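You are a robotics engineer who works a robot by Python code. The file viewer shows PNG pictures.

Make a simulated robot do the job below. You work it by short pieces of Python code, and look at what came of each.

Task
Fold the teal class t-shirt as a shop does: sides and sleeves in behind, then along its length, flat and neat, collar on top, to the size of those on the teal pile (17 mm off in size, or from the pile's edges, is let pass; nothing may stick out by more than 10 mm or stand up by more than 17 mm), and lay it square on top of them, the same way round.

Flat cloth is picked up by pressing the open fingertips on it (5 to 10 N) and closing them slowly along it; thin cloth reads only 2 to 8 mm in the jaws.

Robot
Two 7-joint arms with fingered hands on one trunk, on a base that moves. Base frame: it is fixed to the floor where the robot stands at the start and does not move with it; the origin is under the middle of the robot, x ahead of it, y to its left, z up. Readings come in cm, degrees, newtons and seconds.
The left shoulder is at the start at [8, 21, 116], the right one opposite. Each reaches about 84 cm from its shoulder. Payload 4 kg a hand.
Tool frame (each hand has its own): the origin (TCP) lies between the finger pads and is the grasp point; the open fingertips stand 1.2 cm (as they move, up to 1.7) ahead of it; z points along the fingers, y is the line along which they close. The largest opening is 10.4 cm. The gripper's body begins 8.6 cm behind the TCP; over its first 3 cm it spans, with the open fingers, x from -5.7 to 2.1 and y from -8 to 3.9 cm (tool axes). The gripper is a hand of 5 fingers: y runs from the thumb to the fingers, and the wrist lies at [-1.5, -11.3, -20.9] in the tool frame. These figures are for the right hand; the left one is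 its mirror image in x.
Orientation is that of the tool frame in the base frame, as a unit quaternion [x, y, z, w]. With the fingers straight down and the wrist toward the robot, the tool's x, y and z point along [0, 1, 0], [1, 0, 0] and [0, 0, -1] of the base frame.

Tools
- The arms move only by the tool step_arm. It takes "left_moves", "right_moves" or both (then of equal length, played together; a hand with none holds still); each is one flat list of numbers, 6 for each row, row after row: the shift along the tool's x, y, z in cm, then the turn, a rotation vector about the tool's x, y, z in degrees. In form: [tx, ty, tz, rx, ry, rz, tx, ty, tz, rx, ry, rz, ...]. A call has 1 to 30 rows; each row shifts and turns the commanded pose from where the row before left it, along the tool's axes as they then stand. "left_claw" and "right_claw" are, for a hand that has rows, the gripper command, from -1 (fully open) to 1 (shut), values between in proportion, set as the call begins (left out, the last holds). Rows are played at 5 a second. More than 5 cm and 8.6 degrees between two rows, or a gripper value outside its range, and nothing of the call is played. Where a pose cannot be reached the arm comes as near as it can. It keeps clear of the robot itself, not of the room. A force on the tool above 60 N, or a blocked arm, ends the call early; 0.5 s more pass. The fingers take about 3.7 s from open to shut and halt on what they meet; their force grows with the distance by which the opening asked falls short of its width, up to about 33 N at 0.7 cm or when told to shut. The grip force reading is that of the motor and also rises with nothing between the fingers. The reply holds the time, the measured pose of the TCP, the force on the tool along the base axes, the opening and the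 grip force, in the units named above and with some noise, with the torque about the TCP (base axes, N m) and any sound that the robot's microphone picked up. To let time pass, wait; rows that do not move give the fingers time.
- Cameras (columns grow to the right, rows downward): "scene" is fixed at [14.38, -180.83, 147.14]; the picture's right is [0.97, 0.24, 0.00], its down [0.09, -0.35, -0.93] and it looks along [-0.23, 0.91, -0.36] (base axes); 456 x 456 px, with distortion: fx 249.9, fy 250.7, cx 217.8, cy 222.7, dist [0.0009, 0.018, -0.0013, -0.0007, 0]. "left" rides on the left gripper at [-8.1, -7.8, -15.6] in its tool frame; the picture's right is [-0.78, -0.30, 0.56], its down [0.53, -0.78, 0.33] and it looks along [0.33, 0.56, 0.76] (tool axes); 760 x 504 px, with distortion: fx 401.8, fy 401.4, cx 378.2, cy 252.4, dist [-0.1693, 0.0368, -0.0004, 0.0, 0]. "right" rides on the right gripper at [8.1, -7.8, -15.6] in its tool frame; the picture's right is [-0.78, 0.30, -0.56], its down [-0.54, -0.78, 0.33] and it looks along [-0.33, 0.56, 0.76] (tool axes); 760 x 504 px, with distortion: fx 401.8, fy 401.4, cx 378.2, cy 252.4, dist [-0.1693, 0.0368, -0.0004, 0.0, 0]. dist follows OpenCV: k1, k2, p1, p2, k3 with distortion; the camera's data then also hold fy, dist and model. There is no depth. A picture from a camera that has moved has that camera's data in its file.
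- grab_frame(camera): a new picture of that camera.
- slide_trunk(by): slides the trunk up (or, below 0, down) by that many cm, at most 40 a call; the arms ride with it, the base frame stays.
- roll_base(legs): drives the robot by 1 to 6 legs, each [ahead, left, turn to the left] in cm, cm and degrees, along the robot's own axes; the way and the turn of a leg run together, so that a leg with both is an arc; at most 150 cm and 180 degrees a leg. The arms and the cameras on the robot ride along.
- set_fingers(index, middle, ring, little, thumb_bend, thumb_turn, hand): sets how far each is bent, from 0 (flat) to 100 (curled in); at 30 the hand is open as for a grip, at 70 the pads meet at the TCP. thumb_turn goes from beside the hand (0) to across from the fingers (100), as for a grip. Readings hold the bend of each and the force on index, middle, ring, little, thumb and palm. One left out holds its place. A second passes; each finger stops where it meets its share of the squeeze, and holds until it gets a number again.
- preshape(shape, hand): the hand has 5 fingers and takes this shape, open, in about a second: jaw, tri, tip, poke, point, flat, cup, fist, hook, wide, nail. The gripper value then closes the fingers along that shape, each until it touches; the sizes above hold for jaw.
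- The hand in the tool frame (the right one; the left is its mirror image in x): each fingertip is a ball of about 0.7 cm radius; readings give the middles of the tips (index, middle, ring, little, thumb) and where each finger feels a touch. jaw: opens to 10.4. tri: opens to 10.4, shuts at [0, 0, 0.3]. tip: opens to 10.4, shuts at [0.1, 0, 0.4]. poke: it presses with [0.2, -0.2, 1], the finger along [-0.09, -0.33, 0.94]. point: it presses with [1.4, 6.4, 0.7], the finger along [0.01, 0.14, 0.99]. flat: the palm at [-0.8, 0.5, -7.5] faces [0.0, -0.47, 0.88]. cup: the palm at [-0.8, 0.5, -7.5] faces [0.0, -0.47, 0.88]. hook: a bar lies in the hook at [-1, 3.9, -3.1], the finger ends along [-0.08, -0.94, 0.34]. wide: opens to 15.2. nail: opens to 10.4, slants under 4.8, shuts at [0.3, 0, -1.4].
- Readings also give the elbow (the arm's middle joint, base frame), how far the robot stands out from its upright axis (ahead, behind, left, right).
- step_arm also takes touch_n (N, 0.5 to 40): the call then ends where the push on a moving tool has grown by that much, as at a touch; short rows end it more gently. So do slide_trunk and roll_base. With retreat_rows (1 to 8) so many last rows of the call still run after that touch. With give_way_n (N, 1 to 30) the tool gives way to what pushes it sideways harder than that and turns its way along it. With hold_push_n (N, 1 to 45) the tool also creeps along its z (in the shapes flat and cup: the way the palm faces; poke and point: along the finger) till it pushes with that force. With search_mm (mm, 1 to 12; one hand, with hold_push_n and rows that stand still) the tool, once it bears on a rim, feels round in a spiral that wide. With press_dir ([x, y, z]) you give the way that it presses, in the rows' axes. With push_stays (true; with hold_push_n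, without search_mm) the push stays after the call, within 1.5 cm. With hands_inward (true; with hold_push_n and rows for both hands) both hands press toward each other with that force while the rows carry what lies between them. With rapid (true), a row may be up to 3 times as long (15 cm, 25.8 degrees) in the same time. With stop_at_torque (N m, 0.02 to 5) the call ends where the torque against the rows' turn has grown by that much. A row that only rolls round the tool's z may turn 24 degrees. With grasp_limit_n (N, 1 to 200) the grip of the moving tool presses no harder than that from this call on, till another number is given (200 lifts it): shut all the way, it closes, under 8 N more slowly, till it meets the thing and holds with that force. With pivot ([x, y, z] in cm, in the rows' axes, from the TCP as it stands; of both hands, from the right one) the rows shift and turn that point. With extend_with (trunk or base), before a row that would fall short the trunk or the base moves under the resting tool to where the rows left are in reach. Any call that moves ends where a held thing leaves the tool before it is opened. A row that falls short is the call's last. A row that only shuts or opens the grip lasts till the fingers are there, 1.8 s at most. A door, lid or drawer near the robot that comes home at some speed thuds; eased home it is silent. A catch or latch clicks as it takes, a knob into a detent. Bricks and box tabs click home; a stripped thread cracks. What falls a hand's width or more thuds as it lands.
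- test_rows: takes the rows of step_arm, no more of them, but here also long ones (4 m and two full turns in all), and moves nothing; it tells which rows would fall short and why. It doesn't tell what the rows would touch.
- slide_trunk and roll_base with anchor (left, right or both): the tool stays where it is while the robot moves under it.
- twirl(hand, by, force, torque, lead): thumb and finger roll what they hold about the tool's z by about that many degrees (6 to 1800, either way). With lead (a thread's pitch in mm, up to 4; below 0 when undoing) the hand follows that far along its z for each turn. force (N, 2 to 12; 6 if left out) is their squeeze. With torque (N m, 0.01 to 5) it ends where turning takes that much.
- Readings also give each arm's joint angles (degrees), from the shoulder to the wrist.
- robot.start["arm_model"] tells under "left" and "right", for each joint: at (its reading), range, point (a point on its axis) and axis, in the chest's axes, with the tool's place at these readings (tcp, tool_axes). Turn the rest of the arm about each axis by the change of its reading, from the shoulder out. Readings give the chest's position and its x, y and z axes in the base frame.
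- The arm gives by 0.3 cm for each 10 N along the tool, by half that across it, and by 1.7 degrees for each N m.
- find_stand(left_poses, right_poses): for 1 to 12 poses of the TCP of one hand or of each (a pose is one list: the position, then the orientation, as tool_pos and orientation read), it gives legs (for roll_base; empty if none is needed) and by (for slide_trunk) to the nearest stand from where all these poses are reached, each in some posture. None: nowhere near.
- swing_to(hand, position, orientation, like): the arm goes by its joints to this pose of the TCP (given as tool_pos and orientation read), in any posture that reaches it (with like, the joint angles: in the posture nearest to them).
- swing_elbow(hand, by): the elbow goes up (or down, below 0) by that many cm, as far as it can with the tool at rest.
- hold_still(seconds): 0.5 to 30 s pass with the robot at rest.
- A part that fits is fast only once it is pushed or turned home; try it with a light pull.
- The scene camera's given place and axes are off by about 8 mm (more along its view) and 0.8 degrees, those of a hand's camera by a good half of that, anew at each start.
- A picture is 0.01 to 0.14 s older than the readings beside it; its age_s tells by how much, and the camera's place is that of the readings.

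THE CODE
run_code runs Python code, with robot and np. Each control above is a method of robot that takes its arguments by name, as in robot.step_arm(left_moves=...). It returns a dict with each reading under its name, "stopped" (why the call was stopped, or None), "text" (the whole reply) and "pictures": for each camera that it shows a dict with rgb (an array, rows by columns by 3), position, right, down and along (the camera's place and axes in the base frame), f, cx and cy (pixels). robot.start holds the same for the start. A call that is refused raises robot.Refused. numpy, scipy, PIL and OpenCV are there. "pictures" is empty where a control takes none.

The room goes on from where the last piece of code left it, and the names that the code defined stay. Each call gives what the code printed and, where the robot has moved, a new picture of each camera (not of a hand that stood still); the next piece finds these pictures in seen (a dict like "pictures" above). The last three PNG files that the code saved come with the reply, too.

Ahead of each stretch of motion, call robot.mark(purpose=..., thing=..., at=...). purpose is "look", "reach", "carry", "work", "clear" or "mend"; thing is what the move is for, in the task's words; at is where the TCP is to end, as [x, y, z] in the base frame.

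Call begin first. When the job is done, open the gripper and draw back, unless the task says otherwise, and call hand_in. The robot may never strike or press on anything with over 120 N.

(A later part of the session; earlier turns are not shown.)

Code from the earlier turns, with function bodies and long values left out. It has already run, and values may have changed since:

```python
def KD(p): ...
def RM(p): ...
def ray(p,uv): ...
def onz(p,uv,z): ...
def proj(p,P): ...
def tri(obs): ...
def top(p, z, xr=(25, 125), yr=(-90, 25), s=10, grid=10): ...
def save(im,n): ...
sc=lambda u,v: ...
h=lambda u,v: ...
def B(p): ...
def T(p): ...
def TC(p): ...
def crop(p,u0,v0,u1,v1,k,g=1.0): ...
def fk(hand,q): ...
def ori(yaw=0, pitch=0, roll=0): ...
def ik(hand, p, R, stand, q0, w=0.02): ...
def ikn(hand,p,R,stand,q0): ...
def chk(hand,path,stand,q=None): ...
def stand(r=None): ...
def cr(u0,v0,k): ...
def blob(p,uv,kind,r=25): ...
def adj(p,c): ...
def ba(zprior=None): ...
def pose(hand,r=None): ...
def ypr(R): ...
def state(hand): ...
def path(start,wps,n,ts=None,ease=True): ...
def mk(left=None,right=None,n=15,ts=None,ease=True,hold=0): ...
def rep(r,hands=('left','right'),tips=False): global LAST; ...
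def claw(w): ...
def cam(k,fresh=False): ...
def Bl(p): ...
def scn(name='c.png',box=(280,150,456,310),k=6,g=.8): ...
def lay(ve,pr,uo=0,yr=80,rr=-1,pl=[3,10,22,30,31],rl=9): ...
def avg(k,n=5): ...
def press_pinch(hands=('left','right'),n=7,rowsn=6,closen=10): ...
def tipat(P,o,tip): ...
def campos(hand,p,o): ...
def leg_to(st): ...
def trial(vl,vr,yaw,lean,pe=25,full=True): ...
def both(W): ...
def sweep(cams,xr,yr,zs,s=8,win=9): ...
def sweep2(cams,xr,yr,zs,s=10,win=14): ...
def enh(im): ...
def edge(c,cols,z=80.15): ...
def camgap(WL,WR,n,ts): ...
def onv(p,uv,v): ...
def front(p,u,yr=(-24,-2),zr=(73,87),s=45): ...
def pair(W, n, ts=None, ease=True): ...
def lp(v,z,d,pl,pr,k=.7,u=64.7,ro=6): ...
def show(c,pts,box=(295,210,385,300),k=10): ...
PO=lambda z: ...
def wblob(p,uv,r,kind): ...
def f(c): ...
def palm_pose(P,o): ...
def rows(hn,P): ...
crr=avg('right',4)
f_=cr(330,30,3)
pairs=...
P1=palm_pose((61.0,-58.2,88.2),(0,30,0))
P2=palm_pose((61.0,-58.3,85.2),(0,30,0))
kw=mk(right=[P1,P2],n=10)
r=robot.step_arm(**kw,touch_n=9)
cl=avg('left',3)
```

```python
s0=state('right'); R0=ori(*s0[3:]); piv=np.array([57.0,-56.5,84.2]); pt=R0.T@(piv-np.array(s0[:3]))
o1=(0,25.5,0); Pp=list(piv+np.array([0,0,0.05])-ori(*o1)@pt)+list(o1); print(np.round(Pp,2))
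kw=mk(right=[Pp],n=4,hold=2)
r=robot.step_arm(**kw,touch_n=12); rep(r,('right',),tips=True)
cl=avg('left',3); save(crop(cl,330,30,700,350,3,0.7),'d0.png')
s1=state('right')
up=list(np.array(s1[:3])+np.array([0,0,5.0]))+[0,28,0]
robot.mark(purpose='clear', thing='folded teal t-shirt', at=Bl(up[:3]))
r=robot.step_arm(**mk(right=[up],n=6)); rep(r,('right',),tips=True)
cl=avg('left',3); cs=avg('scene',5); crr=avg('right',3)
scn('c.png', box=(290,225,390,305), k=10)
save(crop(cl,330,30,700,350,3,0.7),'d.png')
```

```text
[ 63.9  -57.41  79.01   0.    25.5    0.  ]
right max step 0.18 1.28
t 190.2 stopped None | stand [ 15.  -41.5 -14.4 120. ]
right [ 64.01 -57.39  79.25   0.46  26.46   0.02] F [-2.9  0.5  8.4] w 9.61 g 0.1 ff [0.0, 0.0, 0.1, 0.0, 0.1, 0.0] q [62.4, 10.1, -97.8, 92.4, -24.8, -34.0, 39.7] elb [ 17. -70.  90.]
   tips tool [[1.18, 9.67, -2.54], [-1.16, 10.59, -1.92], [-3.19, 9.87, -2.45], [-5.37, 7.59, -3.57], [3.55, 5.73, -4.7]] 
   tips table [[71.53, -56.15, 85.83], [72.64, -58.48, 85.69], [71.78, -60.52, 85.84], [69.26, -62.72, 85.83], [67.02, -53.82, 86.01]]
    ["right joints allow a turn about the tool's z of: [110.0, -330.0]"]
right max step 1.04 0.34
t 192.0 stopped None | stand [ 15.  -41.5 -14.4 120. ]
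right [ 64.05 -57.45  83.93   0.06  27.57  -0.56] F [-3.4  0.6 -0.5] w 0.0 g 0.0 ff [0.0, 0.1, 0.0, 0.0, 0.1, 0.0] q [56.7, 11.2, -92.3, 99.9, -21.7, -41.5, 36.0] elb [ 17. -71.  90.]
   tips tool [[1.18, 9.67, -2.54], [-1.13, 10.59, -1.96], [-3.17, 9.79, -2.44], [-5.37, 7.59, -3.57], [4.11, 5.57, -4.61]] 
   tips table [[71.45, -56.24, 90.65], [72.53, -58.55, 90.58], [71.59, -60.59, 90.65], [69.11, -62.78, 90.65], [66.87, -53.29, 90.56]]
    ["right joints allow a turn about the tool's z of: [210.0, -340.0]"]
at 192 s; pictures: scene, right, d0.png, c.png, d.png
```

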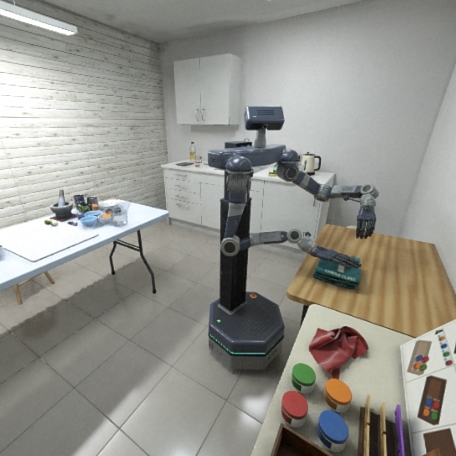

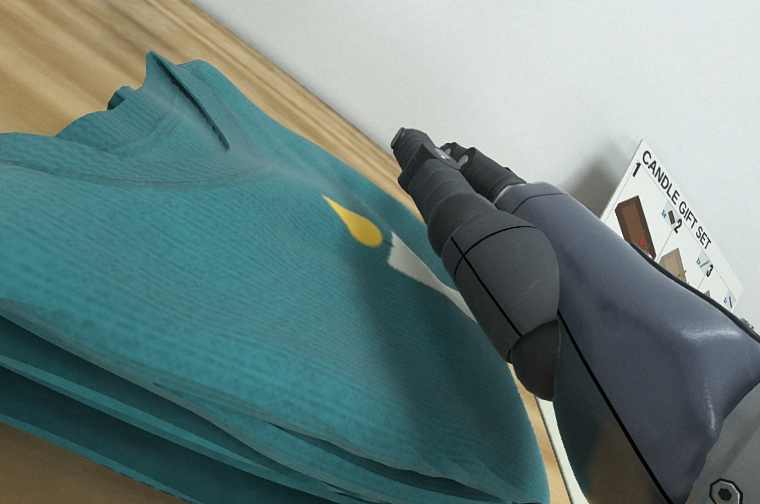

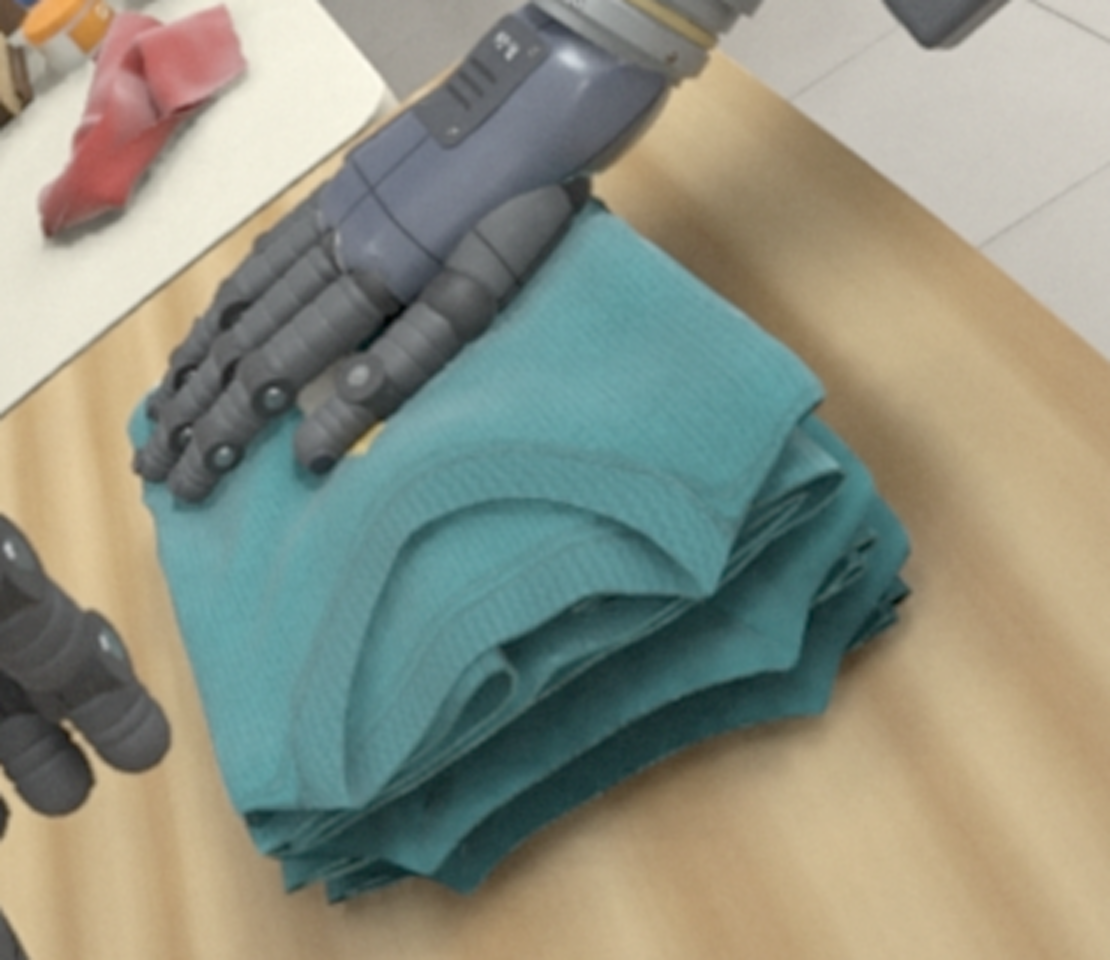

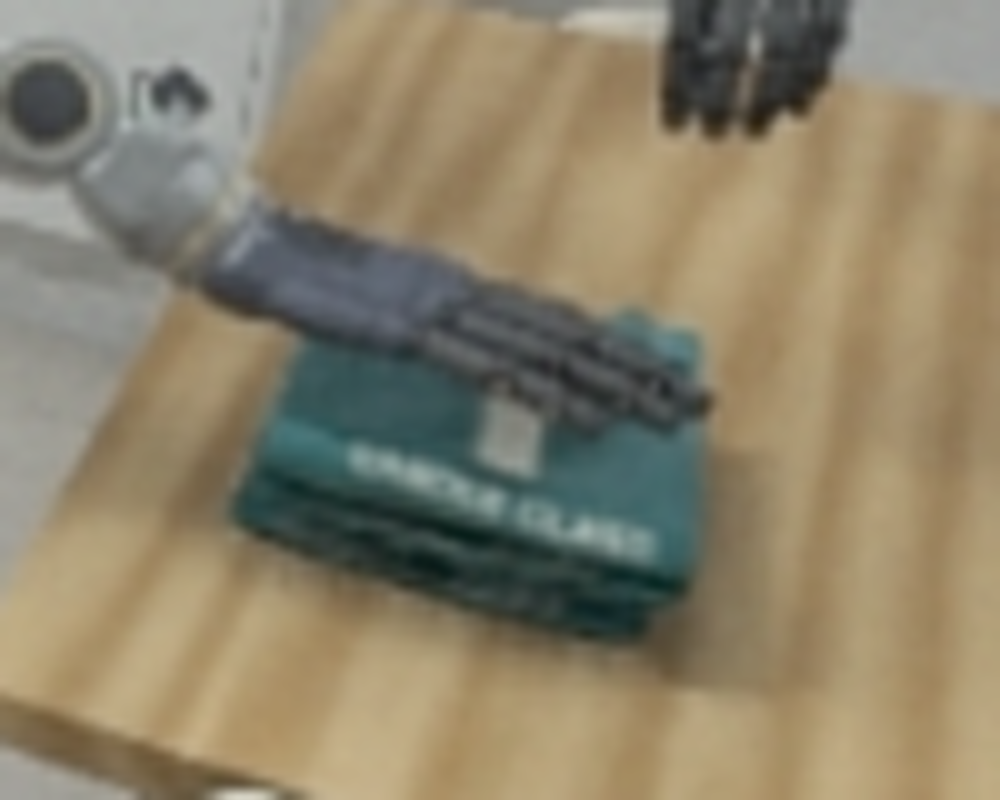

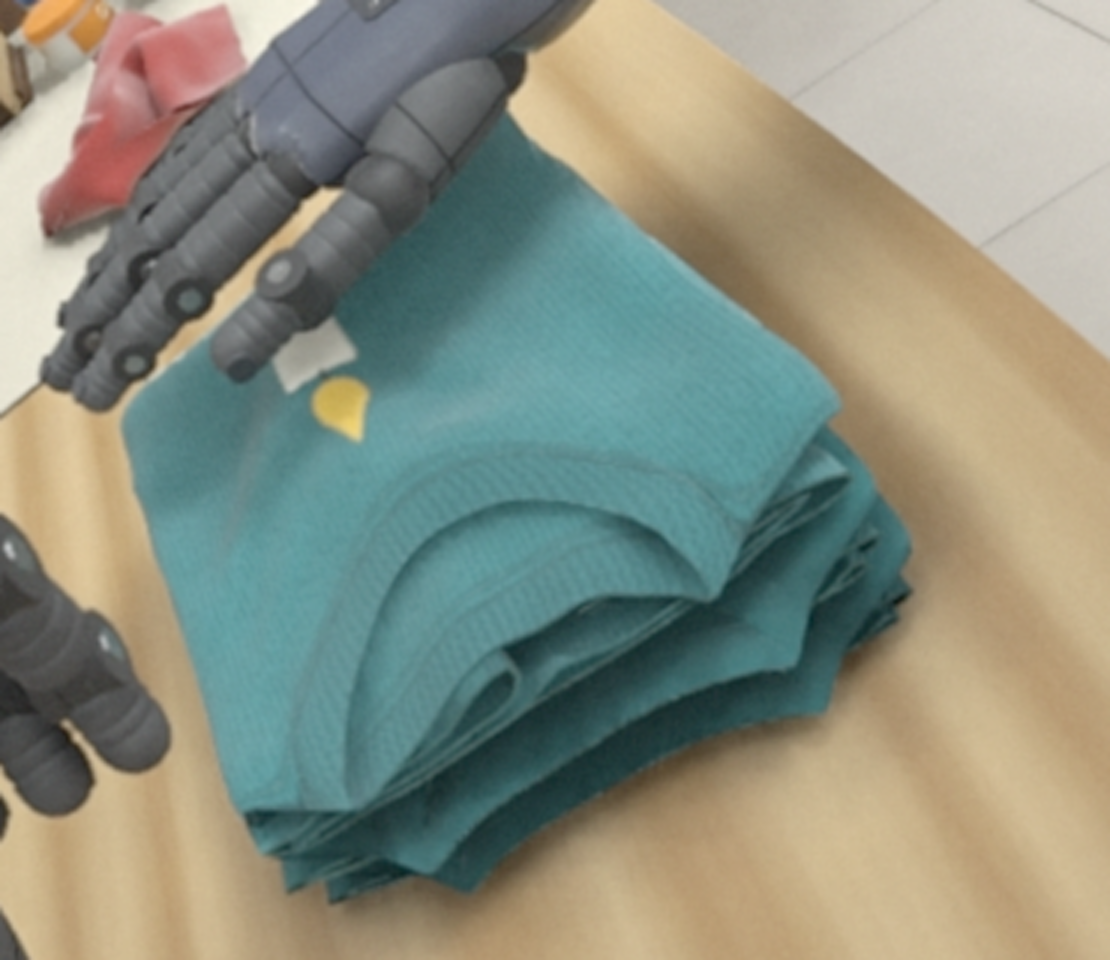

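```python
pairs={'flame tip':(f_(361,442),(322,195)),'candle top far':(f_(289,394),(392,232)),'candle top near':(f_(357,357),(388,262)),
 'far collar tip':(f_(350,810),(151,51)),'far shoulder':(f_(238,808),(198,60))}
for k,(a_,b_) in pairs.items():
    print(k, tri([(cl,a_),(crr,b_)]))
# dense stereo by plane sweep between left and right hand cameras (texture is faint, so only a rough check)
import cv2
def gray(c): 
    g=np.asarray(c['rgb'],np.float32).mean(2); return g
im=show(cl,[(PO(83.85),(255,0,0)),(PO(86.5),(255,255,0))],(330,30,700,350),3); 
print(type(im))
if im is not None: save(im,'d.png')
```

```text
flame tip (array([ 65.57, -51.43,  87.33]), [0.05, 0.05])
candle top far (array([ 66.95, -55.27,  87.26]), [0.04, 0.04])
candle top near (array([ 64.68, -55.18,  86.99]), [0.05, 0.05])
far collar tip (array([ 69.57, -41.62,  86.47]), [0.05, 0.05])
far shoulder (array([ 72.22, -43.07,  86.64]), [0.1, 0.1])
<class 'numpy.ndarray'>
at 192 s; pictures: d.png
```

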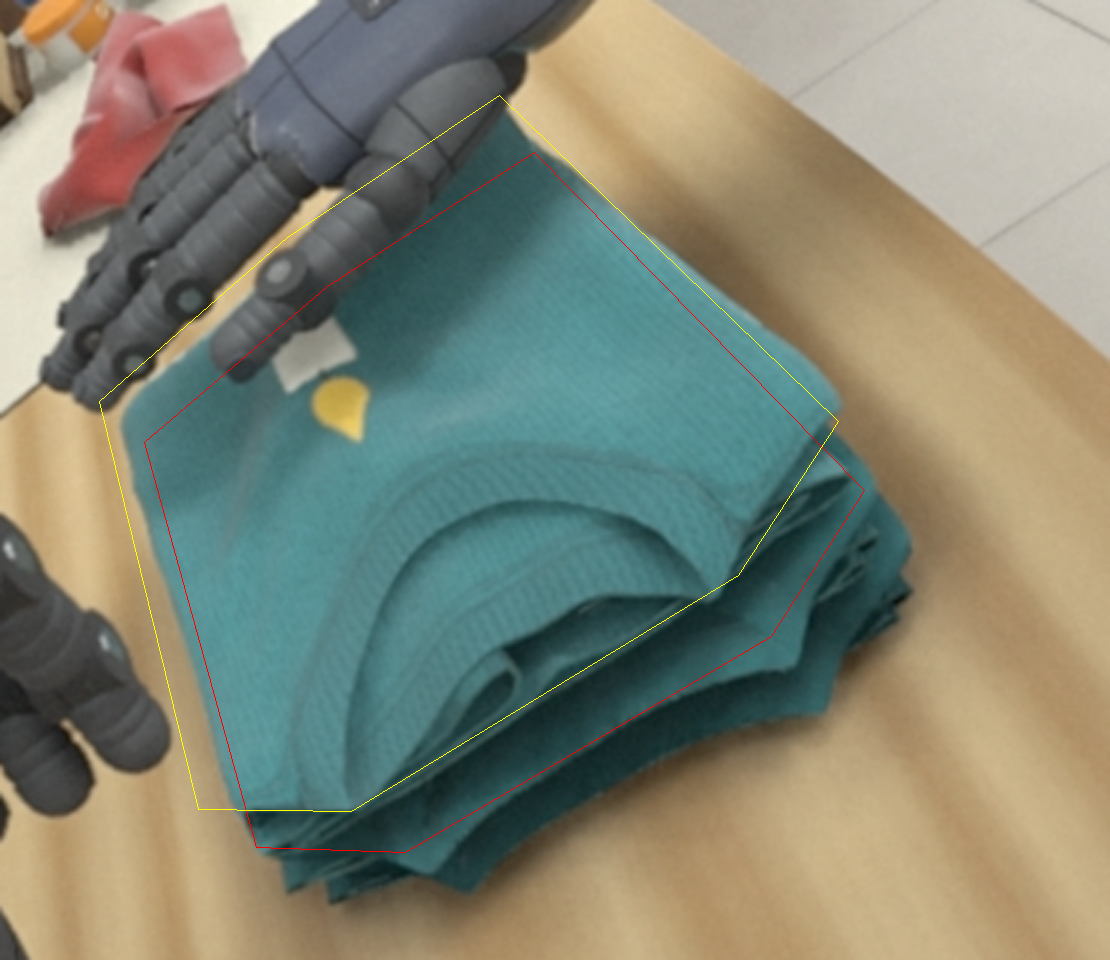

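```python
WR=[[61,-58.5,92,0,24,0],[49,-62,100,0,12,0]]
WL=[[58,-22,103,-65,10,0]]
kw=mk(left=WL,right=WR,n=12)
t=robot.test_rows(**kw)['text']; print(t[:200])
if t.startswith('every row'):
    robot.mark(purpose='clear', thing='folded teal t-shirt on the teal pile', at=Bl(WR[-1][:3]))
    r=robot.step_arm(**kw,left_claw=-1); rep(r)
    cl=avg('left',4); cs=avg('scene',8); crr=avg('right',4)
    scn('c.png', box=(300,235,380,305), k=12)
```

```text
left max step 2.1 2.39
right max step 2.63 2.27
every row is in reach
left fingertips at the last pose, as now bent (base frame): [[48.4, -41.3, 103.1], [50.1, -41.2, 103.1], [51.8, -40.9, 103.5], [53.2, -40.7, 104.7], [48.3, -35.8, 102.2]]
right f
t 194.9 stopped None | stand [ 15.  -41.5 -14.4 120. ]
left [ 58.03 -21.97 102.98 -65.14   9.89  -0.05] F [-0.3  1.2 -0.4] w 10.3 g 0.0 ff [0.0, 0.0, 0.1, 0.0, 0.0, 0.0] q [95.4, 62.3, -64.7, 113.0, 101.9, -85.6, -37.1] elb [ 30.   2. 105.]
right [ 49.   -62.11  99.91  -0.26  11.61   0.35] F [-1.9 -1.3 -1. ] w 0.0 g 0.1 ff [0.0, 0.1, 0.0, 0.0, 0.1, 0.0] q [45.3, 31.1, -69.0, 140.9, 14.9, -102.2, 29.5] elb [ 23. -78.  94.]
    ["left joints allow a turn about the tool's z of: [130.0, -150.0]", "right joints allow a turn about the tool's z of: [20.0, -250.0]"]
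at 195 s; pictures: scene, right, left, c.png
```

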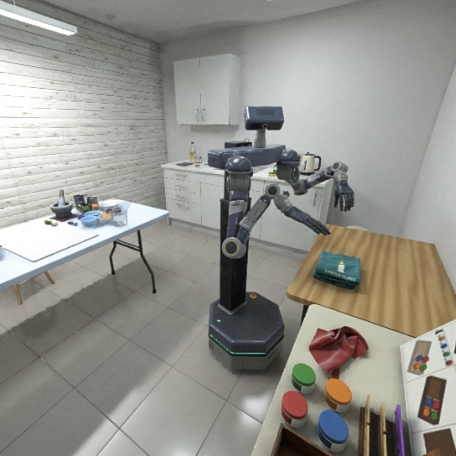

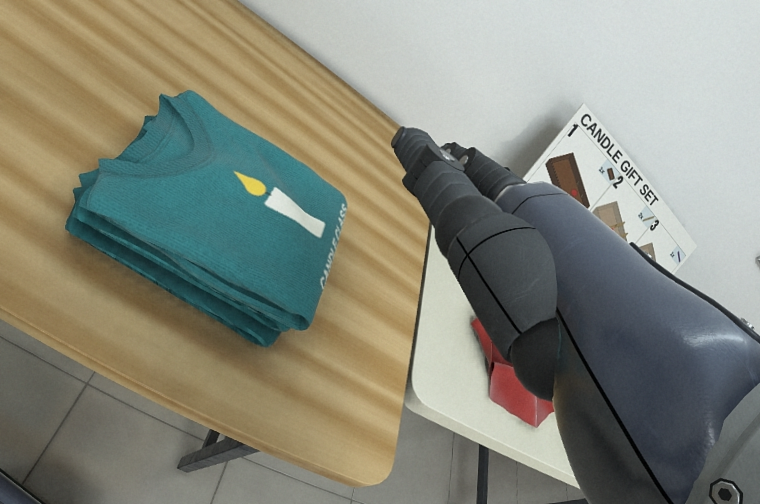

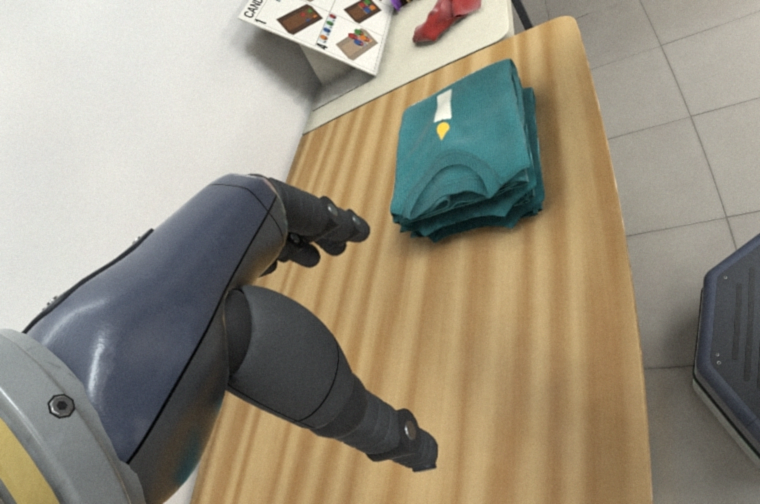

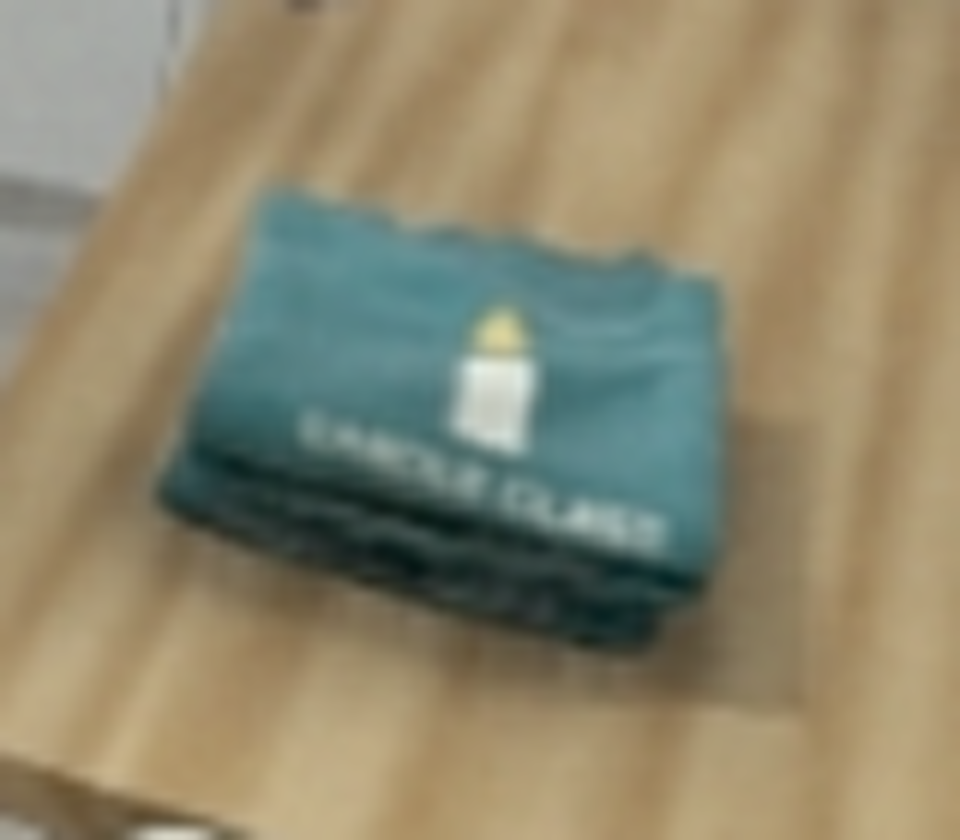

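```python
save(show(crr,[(PO(83.85),(255,0,0)),(PO(86.2),(255,255,0))],(50,70,370,360),4),'d.png')
save(show(cl,[(PO(83.85),(255,0,0)),(PO(86.2),(255,255,0))],(370,45,570,255),5),'e.png')
save(crop(crr,50,70,370,360,4,0.65),'f.png')
for k,(a_,b_) in {'flame tip':((442,141),(233,171)),'candle bottom near':((451,89),(321,238)),'candle bottom far':((438,94),(324,223)),'near fold corner':((512,60),(308,328))}.items():
    print(k, tri([(cl,a_),(crr,b_)]))
```

```text
flame tip (array([ 65.62, -51.44,  87.14]), [0.09, 0.09])
candle bottom near (array([ 65.13, -61.41,  86.72]), [0.09, 0.09])
candle bottom far (array([ 66.91, -61.08,  86.97]), [0.01, 0.01])
near fold corner (array([ 56.65, -63.63,  85.65]), [0.02, 0.02])
at 195 s; pictures: d.png, e.png, f.png
```

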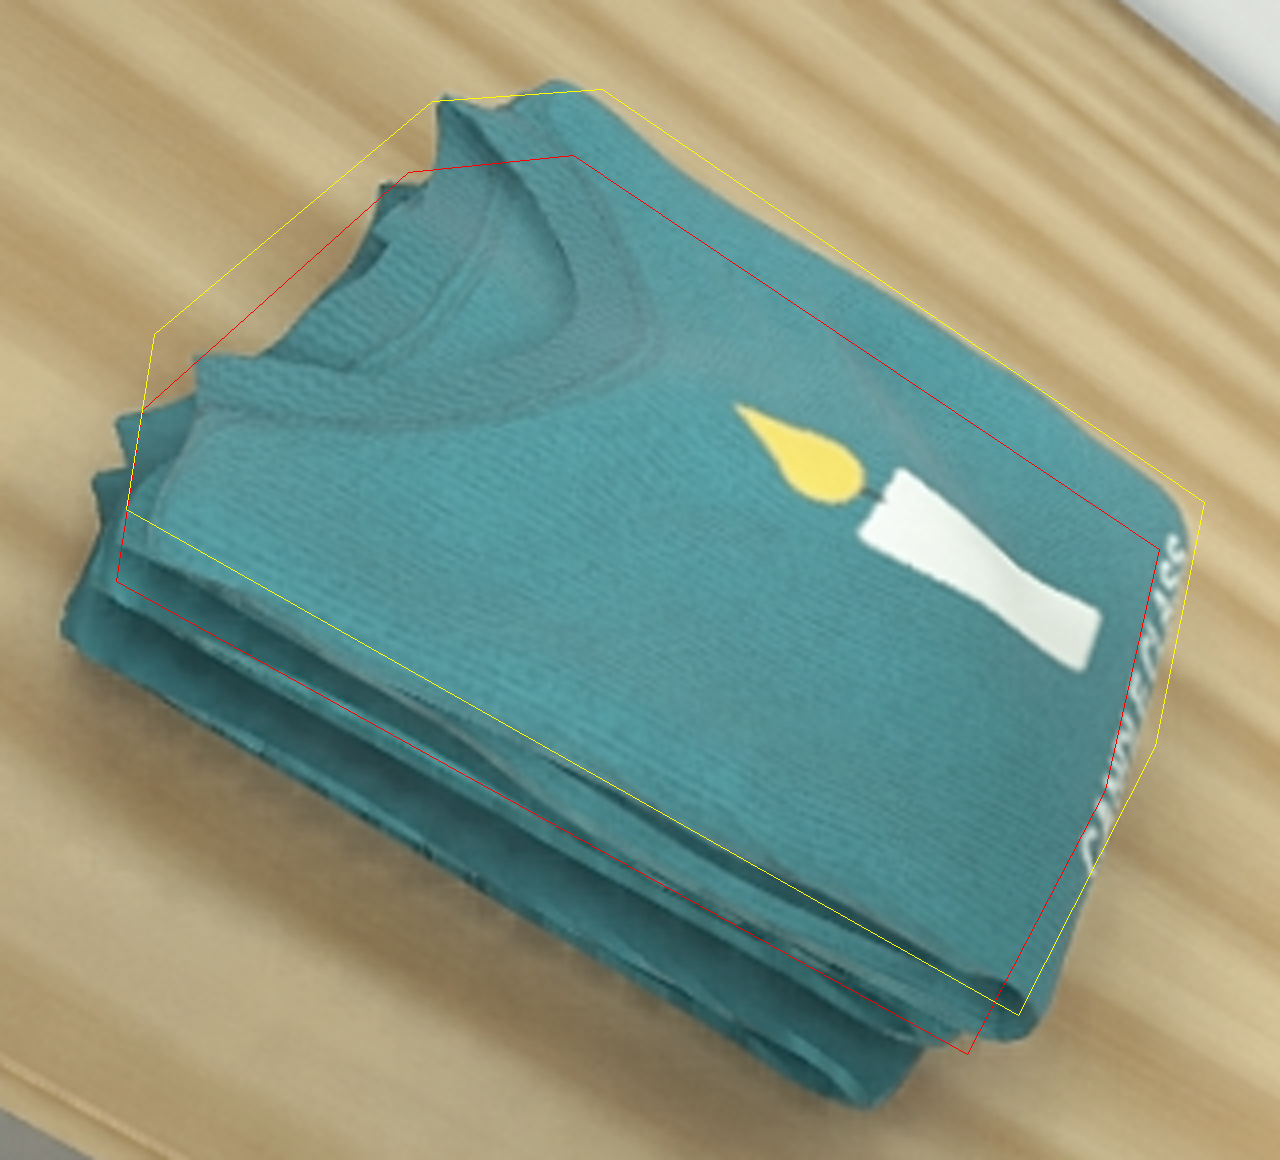

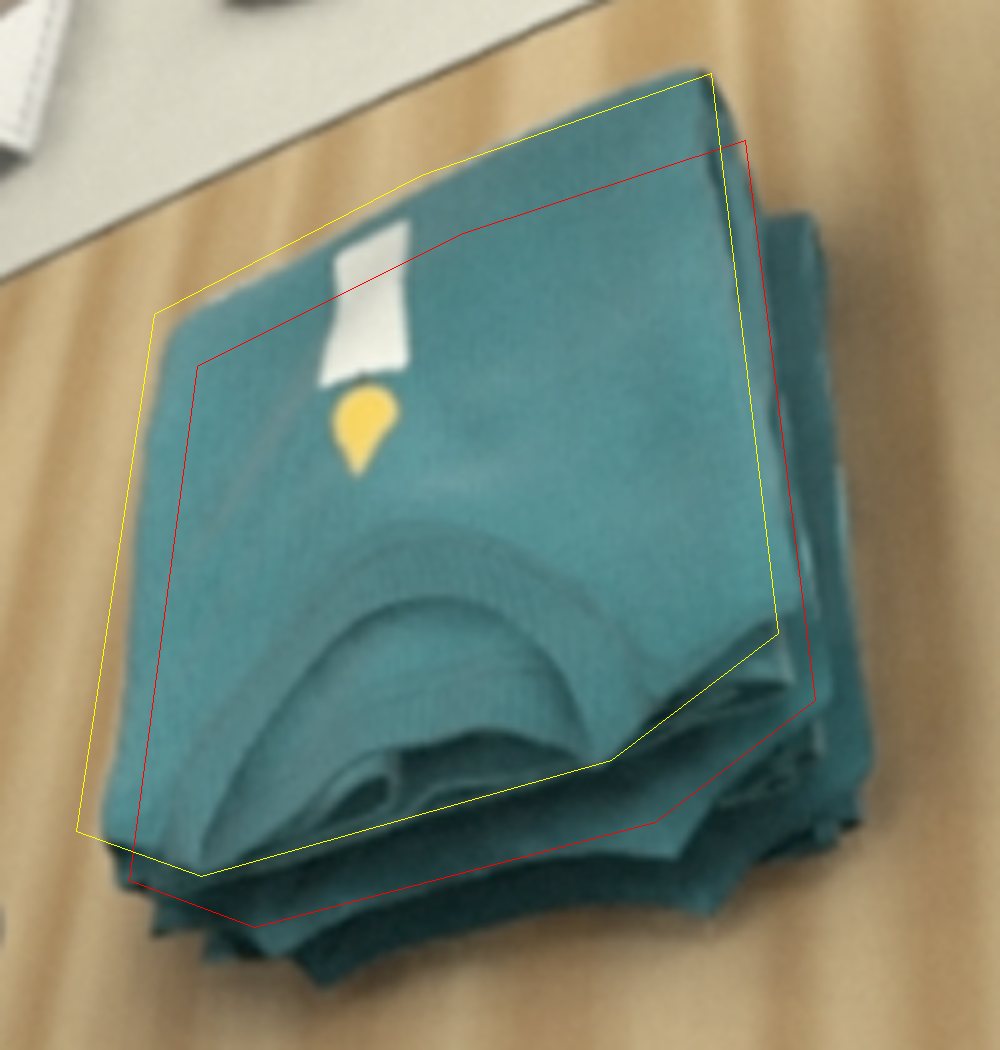

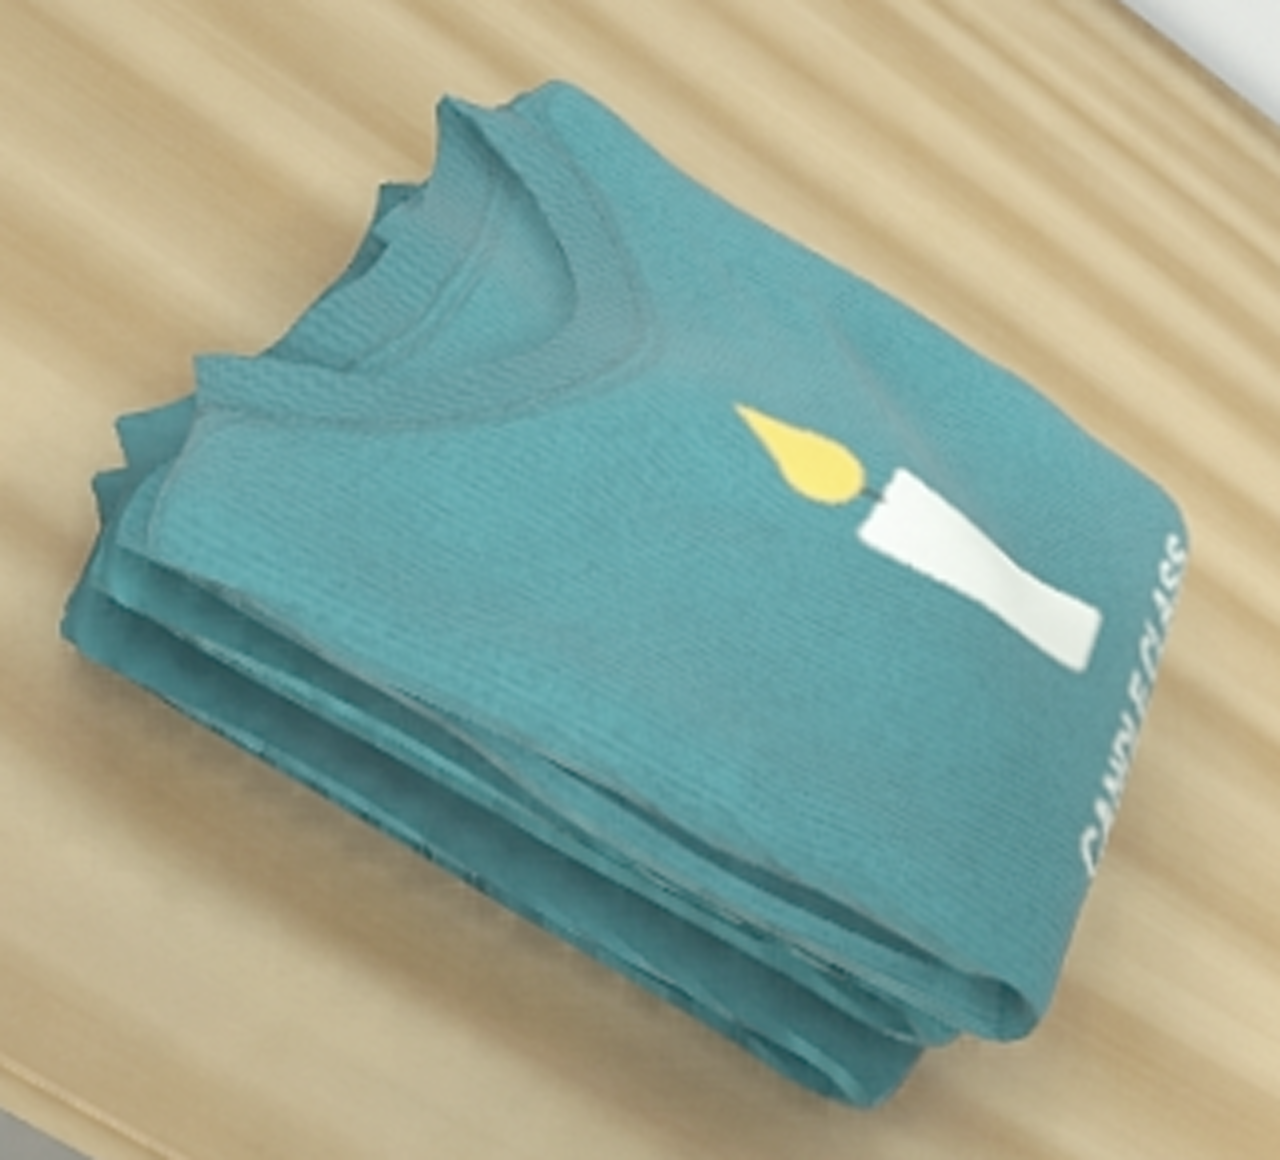

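```python
fr=cr(50,70,4); fl=cr(370,45,5)
for k,(a_,b_) in {'near shoulder':((800,612),(152,555)),'near collar tip':((597,760),(196,355)),'far collar tip':((205,872),(443,97)),'far shoulder':((103,830),(555,80)),
  'hem near corner':((795,690),(118,546)),'pile top collar near':((680,857),(120,417)),'pile low collar near':((712,912),(95,475)),'pile low fold near':((815,215),(872,1105)),'near fold corner':((712,75),(1038,1015))}.items():
    print(k, tri([(cl,fl(*a_)),(crr,fr(*b_))]))
for k,uv,z in [('pile top fold corner',(958,1038),83.0),('pile top near edge',(500,832),83.2),('pile top near edge2',(105,590),83.3),('my near edge lower',(700,905),84.6),('my near edge upper',(400,690),85.7),('my fold mid',(1120,790),85.6),('my fold far',(1188,540),85.6),('far edge',(900,295),86.3),('far edge2',(690,180),86.3)]:
    print(k, np.round(onz(crr,fr(*uv),z),2))
```

```text
near shoulder (array([ 55.58, -44.58,  85.81]), [0.04, 0.04])
near collar tip (array([ 60.08, -42.3 ,  85.62]), [0.0, 0.0])
far collar tip (array([ 69.51, -41.63,  86.31]), [0.14, 0.14])
far shoulder (array([ 72.11, -43.16,  86.77]), [0.05, 0.05])
hem near corner (array([ 56.12, -43.61,  84.6 ]), [0.01, 0.01])
pile top collar near (array([ 59.36, -41.22,  83.2 ]), [0.14, 0.14])
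pile low collar near (array([ 59.28, -40.96,  81.19]), [0.02, 0.02])
pile low fold near (array([ 55.56, -62.09,  81.47]), [0.04, 0.04])
near fold corner (array([ 56.7 , -63.41,  85.98]), [0.15, 0.15])
pile top fold corner [ 57.25 -62.93  83.  ]
pile top near edge [ 55.97 -52.4   83.2 ]
pile top near edge2 [ 55.93 -43.57  83.3 ]
my near edge lower [ 56.02 -56.46  84.6 ]
my near edge upper [ 56.05 -49.54  85.7 ]
my fold mid [ 63.74 -63.64  85.6 ]
my fold far [ 72.86 -63.03  85.6 ]
far edge [ 73.47 -52.97  86.3 ]
far edge2 [ 72.41 -47.1   86.3 ]
at 195 s; pictures: none, as the robot has not moved
```

Request:
hand_in()

```text
Handed in.
```

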